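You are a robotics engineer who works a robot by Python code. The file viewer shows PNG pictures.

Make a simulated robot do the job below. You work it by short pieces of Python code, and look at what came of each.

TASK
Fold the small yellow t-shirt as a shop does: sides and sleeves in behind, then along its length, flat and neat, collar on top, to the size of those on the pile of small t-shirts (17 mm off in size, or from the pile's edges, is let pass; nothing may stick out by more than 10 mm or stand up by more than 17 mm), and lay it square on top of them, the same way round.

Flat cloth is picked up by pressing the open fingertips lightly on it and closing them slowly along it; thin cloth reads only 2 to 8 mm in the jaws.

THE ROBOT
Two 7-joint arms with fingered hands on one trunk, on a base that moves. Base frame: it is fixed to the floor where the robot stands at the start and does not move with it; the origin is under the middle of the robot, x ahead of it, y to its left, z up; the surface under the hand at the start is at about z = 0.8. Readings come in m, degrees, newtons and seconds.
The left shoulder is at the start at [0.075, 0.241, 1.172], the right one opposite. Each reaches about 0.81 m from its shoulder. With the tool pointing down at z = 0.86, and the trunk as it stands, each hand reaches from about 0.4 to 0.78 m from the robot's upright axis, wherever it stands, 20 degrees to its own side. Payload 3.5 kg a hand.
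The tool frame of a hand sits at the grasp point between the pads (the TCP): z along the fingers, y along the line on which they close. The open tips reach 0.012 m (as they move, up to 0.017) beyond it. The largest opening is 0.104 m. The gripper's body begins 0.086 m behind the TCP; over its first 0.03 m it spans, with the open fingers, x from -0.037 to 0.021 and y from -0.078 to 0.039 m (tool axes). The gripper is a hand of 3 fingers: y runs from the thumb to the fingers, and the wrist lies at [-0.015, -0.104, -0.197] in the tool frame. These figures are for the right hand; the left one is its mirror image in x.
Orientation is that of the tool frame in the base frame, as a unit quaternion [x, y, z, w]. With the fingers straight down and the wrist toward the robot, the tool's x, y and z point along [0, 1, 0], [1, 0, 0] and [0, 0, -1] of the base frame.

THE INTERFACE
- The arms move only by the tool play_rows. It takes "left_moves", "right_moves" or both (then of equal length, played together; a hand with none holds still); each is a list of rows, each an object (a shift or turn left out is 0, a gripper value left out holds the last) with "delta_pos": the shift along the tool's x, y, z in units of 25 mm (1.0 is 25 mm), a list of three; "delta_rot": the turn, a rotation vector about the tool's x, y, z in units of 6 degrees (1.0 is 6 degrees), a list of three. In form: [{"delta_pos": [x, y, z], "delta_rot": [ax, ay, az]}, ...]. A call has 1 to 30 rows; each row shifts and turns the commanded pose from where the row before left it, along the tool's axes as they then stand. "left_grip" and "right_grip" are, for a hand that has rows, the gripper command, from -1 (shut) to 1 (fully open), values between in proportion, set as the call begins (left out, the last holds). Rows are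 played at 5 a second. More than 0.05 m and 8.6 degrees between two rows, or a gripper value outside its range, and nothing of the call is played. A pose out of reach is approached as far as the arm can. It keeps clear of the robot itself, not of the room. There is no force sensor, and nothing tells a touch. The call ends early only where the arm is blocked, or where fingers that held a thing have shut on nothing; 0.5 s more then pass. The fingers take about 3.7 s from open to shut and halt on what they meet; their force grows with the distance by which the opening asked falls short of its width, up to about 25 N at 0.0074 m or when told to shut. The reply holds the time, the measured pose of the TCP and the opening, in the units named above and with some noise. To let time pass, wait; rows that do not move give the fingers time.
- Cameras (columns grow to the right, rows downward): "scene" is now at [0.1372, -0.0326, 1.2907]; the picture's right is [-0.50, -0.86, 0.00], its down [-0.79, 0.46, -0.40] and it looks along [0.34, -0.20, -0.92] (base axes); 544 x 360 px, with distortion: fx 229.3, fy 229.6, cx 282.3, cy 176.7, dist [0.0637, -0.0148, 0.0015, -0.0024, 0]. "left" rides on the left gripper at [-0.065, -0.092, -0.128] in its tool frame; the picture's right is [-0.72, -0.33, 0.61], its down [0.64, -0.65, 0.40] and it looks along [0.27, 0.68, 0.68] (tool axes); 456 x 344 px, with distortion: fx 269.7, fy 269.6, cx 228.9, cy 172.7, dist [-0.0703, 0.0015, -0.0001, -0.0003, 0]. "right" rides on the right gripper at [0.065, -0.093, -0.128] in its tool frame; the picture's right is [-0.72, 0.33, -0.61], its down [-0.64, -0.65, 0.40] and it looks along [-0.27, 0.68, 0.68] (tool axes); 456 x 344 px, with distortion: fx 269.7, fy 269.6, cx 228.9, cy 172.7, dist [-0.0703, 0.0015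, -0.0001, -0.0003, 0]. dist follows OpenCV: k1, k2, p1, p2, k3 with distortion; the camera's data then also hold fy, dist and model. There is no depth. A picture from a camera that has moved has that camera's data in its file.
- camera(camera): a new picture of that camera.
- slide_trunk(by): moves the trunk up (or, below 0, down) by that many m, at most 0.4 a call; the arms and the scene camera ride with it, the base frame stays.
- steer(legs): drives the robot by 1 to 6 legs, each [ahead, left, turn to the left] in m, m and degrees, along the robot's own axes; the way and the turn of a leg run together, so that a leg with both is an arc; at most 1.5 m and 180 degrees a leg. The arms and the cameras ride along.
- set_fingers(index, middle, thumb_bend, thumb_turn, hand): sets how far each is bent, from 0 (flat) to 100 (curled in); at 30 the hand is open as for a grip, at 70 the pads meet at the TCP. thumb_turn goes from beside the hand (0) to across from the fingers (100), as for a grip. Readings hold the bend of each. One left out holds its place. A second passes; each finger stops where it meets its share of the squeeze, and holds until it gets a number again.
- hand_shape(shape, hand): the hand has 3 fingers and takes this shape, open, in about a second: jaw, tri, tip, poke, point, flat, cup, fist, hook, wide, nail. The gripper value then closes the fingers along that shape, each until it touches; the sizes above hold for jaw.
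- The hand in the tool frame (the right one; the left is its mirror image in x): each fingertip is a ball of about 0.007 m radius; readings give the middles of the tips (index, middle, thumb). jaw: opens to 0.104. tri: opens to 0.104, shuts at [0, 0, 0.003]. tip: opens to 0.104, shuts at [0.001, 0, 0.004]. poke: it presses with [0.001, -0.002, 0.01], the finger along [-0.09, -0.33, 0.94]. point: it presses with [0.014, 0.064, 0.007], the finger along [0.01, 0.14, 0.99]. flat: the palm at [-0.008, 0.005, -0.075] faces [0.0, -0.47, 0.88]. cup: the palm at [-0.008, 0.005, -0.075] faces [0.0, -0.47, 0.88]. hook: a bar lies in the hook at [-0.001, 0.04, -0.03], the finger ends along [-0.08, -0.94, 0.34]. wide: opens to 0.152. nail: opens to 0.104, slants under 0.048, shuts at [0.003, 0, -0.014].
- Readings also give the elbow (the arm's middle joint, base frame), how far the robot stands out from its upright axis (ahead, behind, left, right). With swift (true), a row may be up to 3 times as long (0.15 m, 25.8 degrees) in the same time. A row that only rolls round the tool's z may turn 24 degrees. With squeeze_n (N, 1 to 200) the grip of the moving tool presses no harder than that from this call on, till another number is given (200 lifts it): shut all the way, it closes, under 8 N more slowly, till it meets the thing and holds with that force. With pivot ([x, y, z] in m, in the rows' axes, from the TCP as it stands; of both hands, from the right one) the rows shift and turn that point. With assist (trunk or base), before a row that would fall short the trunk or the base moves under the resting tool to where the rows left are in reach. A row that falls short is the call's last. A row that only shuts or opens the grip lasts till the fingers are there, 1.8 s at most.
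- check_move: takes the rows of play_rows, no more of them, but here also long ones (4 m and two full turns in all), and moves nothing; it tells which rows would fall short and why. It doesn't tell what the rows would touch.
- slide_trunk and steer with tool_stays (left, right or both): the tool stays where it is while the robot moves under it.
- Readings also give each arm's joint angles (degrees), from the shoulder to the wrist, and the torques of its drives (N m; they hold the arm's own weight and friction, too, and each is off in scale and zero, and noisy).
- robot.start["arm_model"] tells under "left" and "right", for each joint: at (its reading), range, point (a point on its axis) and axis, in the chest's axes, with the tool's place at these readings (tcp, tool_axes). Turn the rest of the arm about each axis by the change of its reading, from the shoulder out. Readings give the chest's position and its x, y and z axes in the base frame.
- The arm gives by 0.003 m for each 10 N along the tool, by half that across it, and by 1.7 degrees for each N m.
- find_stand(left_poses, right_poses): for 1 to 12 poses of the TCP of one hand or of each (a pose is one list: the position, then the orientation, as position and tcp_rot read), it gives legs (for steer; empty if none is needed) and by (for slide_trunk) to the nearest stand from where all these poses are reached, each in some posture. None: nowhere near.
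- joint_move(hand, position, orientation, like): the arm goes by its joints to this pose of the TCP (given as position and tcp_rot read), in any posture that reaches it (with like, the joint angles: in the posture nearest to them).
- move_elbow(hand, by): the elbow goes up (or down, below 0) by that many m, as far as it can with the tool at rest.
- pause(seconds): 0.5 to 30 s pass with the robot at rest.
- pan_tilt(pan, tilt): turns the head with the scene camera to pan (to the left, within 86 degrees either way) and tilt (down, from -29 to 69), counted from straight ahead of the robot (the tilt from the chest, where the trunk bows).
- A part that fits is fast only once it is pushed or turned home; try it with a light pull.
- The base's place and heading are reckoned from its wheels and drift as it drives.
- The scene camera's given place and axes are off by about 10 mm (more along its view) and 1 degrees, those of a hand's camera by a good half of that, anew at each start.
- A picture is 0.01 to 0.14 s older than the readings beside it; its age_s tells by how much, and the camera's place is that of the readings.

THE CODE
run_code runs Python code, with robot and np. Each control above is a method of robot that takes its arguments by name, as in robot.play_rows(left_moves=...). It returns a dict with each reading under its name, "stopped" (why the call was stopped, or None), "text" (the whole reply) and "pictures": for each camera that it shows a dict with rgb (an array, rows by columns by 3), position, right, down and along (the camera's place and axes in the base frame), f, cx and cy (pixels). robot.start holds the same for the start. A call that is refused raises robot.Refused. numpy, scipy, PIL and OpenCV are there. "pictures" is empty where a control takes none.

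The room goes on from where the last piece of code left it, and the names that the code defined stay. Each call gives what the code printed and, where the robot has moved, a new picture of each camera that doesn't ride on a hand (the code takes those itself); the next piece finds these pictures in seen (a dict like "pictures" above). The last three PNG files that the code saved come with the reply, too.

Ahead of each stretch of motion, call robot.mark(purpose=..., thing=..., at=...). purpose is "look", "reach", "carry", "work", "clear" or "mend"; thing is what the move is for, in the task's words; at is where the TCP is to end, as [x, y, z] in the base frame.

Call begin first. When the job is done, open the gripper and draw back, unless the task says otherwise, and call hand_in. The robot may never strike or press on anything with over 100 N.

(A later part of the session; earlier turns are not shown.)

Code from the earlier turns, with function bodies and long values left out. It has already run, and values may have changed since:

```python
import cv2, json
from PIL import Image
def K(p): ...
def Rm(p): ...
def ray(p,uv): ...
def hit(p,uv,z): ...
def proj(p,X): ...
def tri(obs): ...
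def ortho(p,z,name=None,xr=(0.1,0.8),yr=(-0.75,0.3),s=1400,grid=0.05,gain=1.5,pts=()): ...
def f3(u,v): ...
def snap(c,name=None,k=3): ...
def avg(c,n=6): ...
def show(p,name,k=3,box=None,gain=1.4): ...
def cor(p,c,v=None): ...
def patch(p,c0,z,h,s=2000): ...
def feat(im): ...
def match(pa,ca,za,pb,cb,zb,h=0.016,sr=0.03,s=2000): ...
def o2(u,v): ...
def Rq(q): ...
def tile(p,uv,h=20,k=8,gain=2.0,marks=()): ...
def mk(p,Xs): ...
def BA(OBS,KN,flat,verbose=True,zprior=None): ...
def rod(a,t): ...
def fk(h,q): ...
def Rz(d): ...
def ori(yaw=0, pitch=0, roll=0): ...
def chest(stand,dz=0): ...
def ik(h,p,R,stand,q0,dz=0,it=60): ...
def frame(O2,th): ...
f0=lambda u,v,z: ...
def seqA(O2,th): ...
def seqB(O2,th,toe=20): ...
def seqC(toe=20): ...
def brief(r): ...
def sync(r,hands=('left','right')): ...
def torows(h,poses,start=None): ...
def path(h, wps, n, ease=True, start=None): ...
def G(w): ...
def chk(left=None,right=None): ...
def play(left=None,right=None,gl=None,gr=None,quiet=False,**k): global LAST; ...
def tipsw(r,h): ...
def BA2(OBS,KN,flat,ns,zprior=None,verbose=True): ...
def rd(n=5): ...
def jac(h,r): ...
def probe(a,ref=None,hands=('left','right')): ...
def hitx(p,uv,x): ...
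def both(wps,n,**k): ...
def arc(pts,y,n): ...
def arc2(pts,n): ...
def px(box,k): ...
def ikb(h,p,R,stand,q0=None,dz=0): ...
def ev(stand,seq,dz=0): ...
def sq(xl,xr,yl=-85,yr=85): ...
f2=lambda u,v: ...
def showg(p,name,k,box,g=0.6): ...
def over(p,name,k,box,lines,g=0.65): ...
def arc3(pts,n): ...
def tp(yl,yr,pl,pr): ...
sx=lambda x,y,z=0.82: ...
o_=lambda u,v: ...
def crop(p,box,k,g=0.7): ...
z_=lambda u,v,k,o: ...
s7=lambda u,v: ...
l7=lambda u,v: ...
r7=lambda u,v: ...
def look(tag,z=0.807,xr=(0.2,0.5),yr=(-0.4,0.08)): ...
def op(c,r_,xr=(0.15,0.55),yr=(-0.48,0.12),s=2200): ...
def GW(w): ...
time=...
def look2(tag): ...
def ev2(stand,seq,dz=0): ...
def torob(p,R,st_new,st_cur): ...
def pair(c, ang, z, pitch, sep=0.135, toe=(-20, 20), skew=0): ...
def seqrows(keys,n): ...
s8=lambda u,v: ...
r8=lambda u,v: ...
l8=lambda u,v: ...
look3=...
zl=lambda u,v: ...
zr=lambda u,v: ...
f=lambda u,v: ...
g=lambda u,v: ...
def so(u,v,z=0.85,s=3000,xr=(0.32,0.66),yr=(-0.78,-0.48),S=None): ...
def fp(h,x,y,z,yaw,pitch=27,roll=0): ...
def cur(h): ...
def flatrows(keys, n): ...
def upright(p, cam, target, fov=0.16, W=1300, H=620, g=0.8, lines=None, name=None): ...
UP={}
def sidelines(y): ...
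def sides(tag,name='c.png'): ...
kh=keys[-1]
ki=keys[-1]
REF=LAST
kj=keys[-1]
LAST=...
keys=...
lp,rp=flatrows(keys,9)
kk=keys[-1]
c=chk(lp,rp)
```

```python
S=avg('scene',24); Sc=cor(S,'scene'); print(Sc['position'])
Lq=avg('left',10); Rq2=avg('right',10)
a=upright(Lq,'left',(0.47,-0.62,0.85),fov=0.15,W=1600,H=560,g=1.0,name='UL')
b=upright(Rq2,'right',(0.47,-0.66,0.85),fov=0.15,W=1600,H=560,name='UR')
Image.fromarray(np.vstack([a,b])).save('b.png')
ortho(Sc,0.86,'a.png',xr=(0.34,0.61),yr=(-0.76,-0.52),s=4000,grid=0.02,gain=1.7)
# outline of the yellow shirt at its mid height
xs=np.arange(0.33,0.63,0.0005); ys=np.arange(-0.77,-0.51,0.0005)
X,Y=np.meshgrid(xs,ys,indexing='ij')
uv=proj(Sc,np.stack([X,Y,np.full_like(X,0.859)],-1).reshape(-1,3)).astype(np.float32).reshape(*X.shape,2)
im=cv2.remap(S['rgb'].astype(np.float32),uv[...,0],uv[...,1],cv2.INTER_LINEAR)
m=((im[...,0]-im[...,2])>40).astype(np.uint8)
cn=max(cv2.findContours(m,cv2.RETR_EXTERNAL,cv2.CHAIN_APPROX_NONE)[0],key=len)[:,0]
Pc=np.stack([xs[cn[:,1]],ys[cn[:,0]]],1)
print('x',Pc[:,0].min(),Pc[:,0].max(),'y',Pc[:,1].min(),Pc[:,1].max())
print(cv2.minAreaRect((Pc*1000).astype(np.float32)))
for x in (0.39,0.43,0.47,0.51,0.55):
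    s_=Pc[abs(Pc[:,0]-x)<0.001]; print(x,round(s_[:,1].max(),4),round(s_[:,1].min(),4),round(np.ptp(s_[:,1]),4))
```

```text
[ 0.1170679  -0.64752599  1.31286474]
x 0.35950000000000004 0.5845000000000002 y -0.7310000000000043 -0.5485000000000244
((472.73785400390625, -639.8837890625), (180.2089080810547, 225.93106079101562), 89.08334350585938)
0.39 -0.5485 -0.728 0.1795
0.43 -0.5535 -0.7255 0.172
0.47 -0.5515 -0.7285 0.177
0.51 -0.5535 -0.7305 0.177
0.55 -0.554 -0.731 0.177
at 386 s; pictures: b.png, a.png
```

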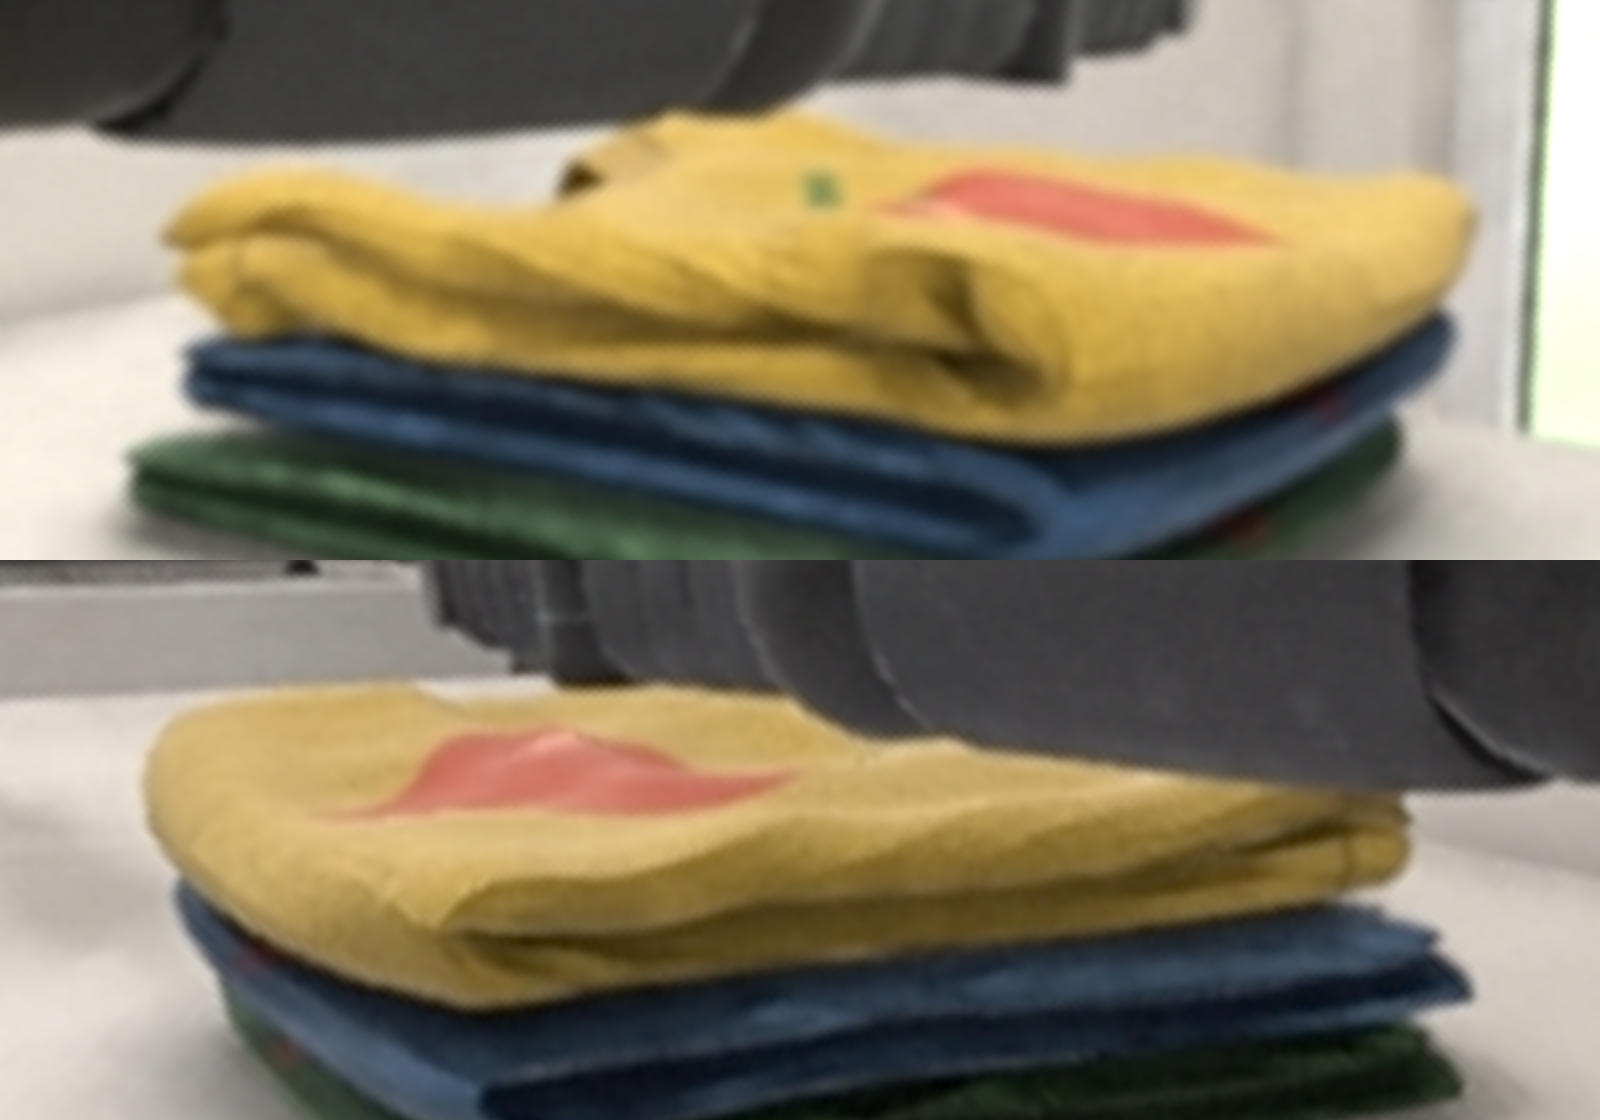

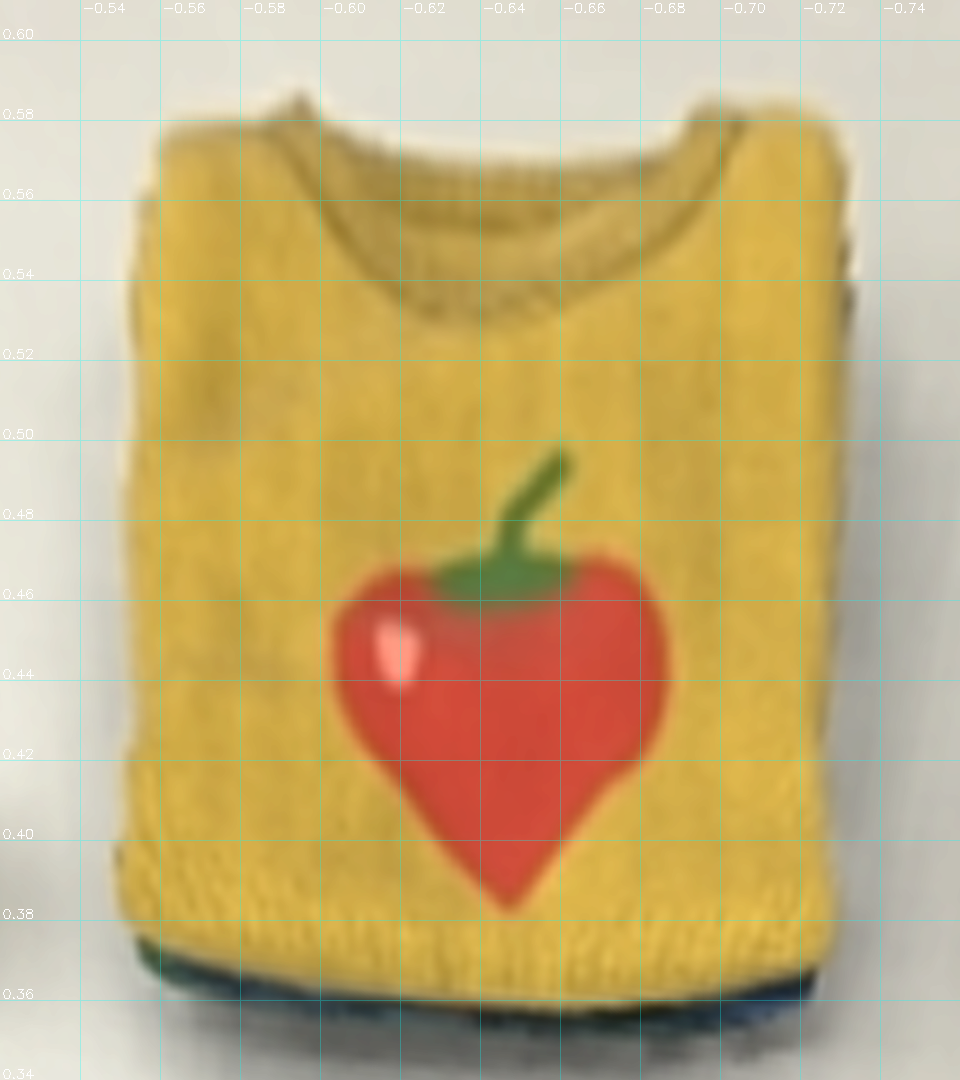

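```python
def hity(q,uv,y):
    o,d=ray(q,uv); return o+d*(y-o[1])/d[1]
qL,mL=UP['UL']; qR,mR=UP['UR']
def sS(x,y,z=0.86): return proj(Sc,[x,y,z])[0]
for k,obs in {'straw tip':[(qL,mL(1287,241)),(qR,mR(310,815-560)),(Sc,sS(0.382,-0.6475))],
              'gloss':[(qR,mR(550,742-560)),(Sc,sS(0.4465,-0.6195))],
              'stem':[(qL,mL(822,188)),(Sc,sS(0.494,-0.660))],
              'R collar tip':[(qL,mL(565,175)),(Sc,sS(0.584,-0.696))]}.items():
    X,e=tri(obs); print(k,np.round(X,4),e)
print('L shoulder top',np.round(hity(qL,mL(290,172),-0.568),4),'L near corner top',np.round(hity(qR,mR(340,682-560),-0.565),4),'R shoulder top',np.round(hity(qL,mL(790,112),-0.715),4))
print('underside L',np.round(hity(qL,mL(700,385),-0.56),4),'R',np.round(hity(qR,mR(900,960-560),-0.72),4))
for n,uv in (('yel',(163,235)),('hem',(180,275)),('blue',(183,385)),('green',(127,470))): print('far left',n,np.round(hity(qL,mL(*uv),-0.558),4))
for n,uv in (('yel',(1410,820)),('hem',(1412,850)),('blue',(1474,990)),('green',(1465,1090))): print('far right',n,np.round(hity(qR,mR(uv[0],uv[1]-560),-0.725),4))
upright(Ld0,'left',(0.46,-0.60,0.845),fov=0.16,H=500); upright(Rd0,'right',(0.46,-0.68,0.845),fov=0.16,H=500)
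for n,a,b in (('yel',(1047,228),(212,225)),('blue',(1021,325),(230,360)),('green',(977,400),(284,440))):
    print('near',n,np.round(hity(UP['left'][0],UP['left'][1](*a),-0.64),4),np.round(hity(UP['right'][0],UP['right'][1](*b),-0.66),4))
print(UP['left'][0]['position'],UP['right'][0]['position'])
```

```text
straw tip [ 0.3827 -0.6461  0.8606] [0.0027, 0.0019, 0.0017]
gloss [ 0.4396 -0.6195  0.867 ] [0.0015, 0.0015]
stem [ 0.4904 -0.6603  0.8625] [0.0012, 0.0012]
R collar tip [ 0.5867 -0.6969  0.8557] [0.0013, 0.0013]
L shoulder top [ 0.5482 -0.568   0.8708] L near corner top [ 0.4159 -0.565   0.8744] R shoulder top [ 0.5308 -0.715   0.8717]
underside L [ 0.4519 -0.56    0.8435] R [ 0.4504 -0.72    0.842 ]
far left yel [ 0.5715 -0.558   0.8585]
far left hem [ 0.5675 -0.558   0.8513]
far left blue [ 0.5683 -0.558   0.8302]
far left green [ 0.5853 -0.558   0.8113]
far right yel [ 0.5621 -0.725   0.8547]
far right hem [ 0.5631 -0.725   0.849 ]
far right blue [ 0.5831 -0.725   0.8194]
far right green [ 0.5823 -0.725   0.7994]
near yel [ 0.3653 -0.64    0.8496] [ 0.3612 -0.66    0.8526]
near blue [ 0.3703 -0.64    0.8239] [ 0.3629 -0.66    0.8208]
near green [ 0.3803 -0.64    0.8028] [ 0.3733 -0.66    0.8   ]
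[ 0.39999675 -0.40748037  0.86729706] [ 0.39466372 -0.8660902   0.87167022]
at 386 s; pictures: none, as the robot has not moved
```

```python
keys=[kk,(0.392,0.155,0.975,66,26,-0.640),(0.39,0.185,1.04,52,24,-0.640)]
lp,rp=flatrows(keys,8)
c=chk(lp,rp)
if 'every row is in reach' in c['text']:
    robot.mark(purpose='clear',thing='small yellow t-shirt',at=[float(v) for v in lp[-1][0]])
    r=play(lp,rp,gl=1,gr=1,quiet=True)
    r=robot.hand_shape(shape='jaw',hand='left'); r=robot.hand_shape(shape='jaw',hand='right'); LAST=r
    time.sleep(0.5); brief(r)
    look3('d5',0.86)
```

```text
every row is in reach
left fingertips at the last pose, as now bent (base frame): [[0.377, -0.458, 1.041], [0.402, -0.452, 1.036], [0.327, -0.438, 1.045]]
right fingertips at the last pose, as now bent (base frame): [[0.377, -0.824, 1.039], [0.401, -0.829, 1.038], [0.327, -0.84, 1.043]]
left pos [0.3404, -0.3876, 0.9792] err mm [0.4 1.1 0.3] deg [-0.   0.2  0. ] w 0.0
right pos [0.3374, -0.8911, 0.9769] err mm [ 0.3 -0.8 -1. ] deg [ 0.3 -0.2 -0.2] w 0.096
NOTE ["left joints allow a turn about the tool's z of: [220.0, 0.0]", "right joints allow a turn about the tool's z of: [20.0, -220.0]"]
t 390.0 stopped None base [-0.0531, -0.6341, 0.3] chest [-0.0006, -0.6341, 1.185]
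  left [0.3402, -0.3876, 0.9791] [0.927, 0.311, 0.064, 0.198] w 0.1013 q [112.9, 96.3, -118.7, 133.2, -67.6, 24.4, 141.8] elb [0.014, -0.091, 1.167]
     tips [[-0.0055, 0.0584, 0.0029], [0.0116, 0.059, 0.0033], [-0.0003, -0.0593, 0.0019]] bend [31.0, 30.0, 32.0, 97.0] tq [1.59, -4.4, 7.91, 0.97, 0.32, -0.67, 0.22]
  right [0.3373, -0.8908, 0.9769] [0.326, 0.922, 0.199, 0.069] w 0.0974 q [22.5, 103.9, -38.6, 133.8, -20.8, 10.7, 98.6] elb [0.028, -1.172, 1.241]
     tips [[0.0067, 0.0604, 0.0023], [-0.01, 0.0607, 0.0038], [0.0083, -0.0536, 0.0034]] bend [29.0, 29.0, 32.0, 89.0] tq [5.17, 8.88, 4.3, 0.32, 0.24, 0.03, -0.03]
at 390 s; pictures: scene, b.png, a.png
```

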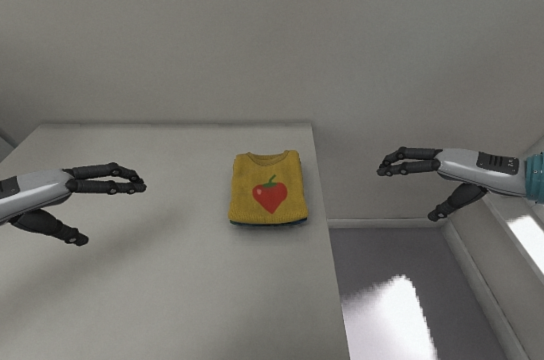

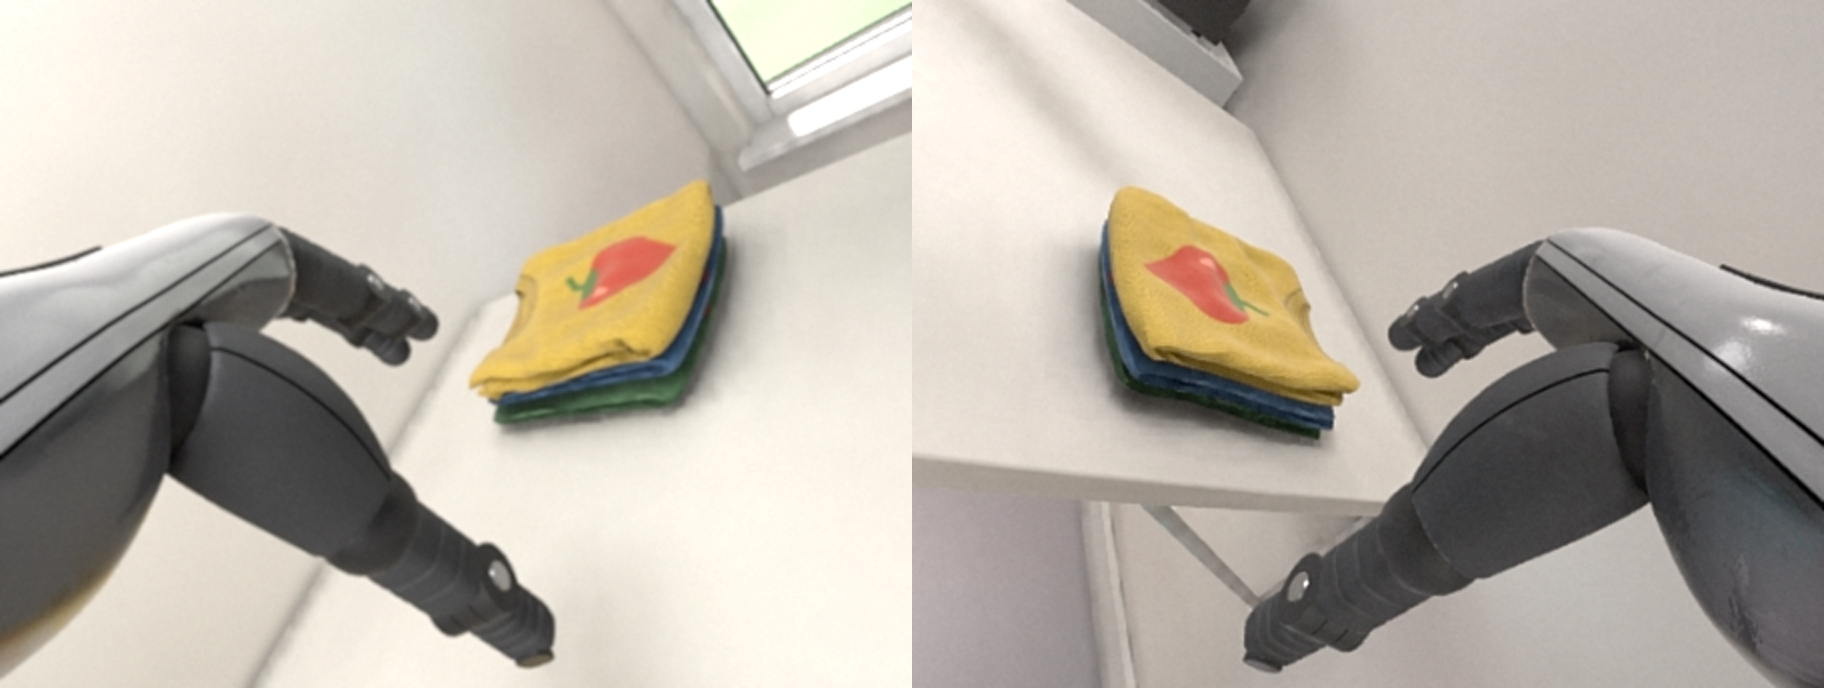

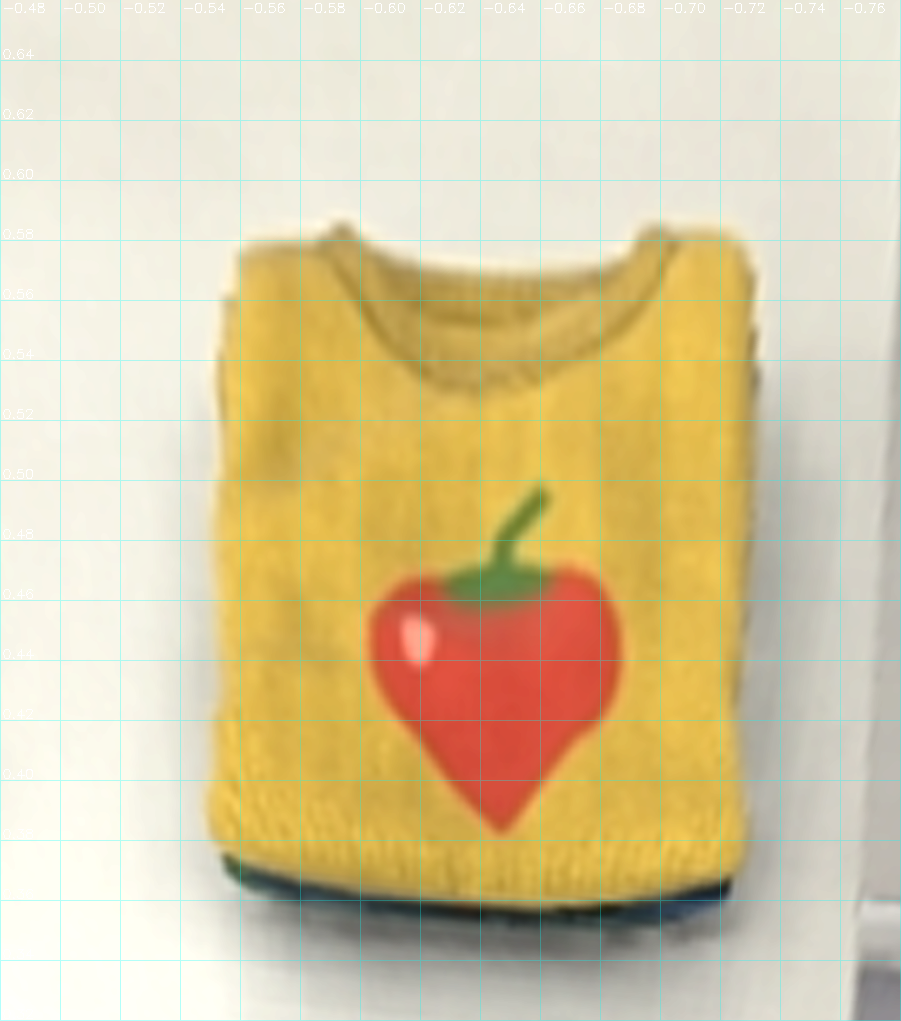

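Request:
hand_in()

```text
Handed in.
```

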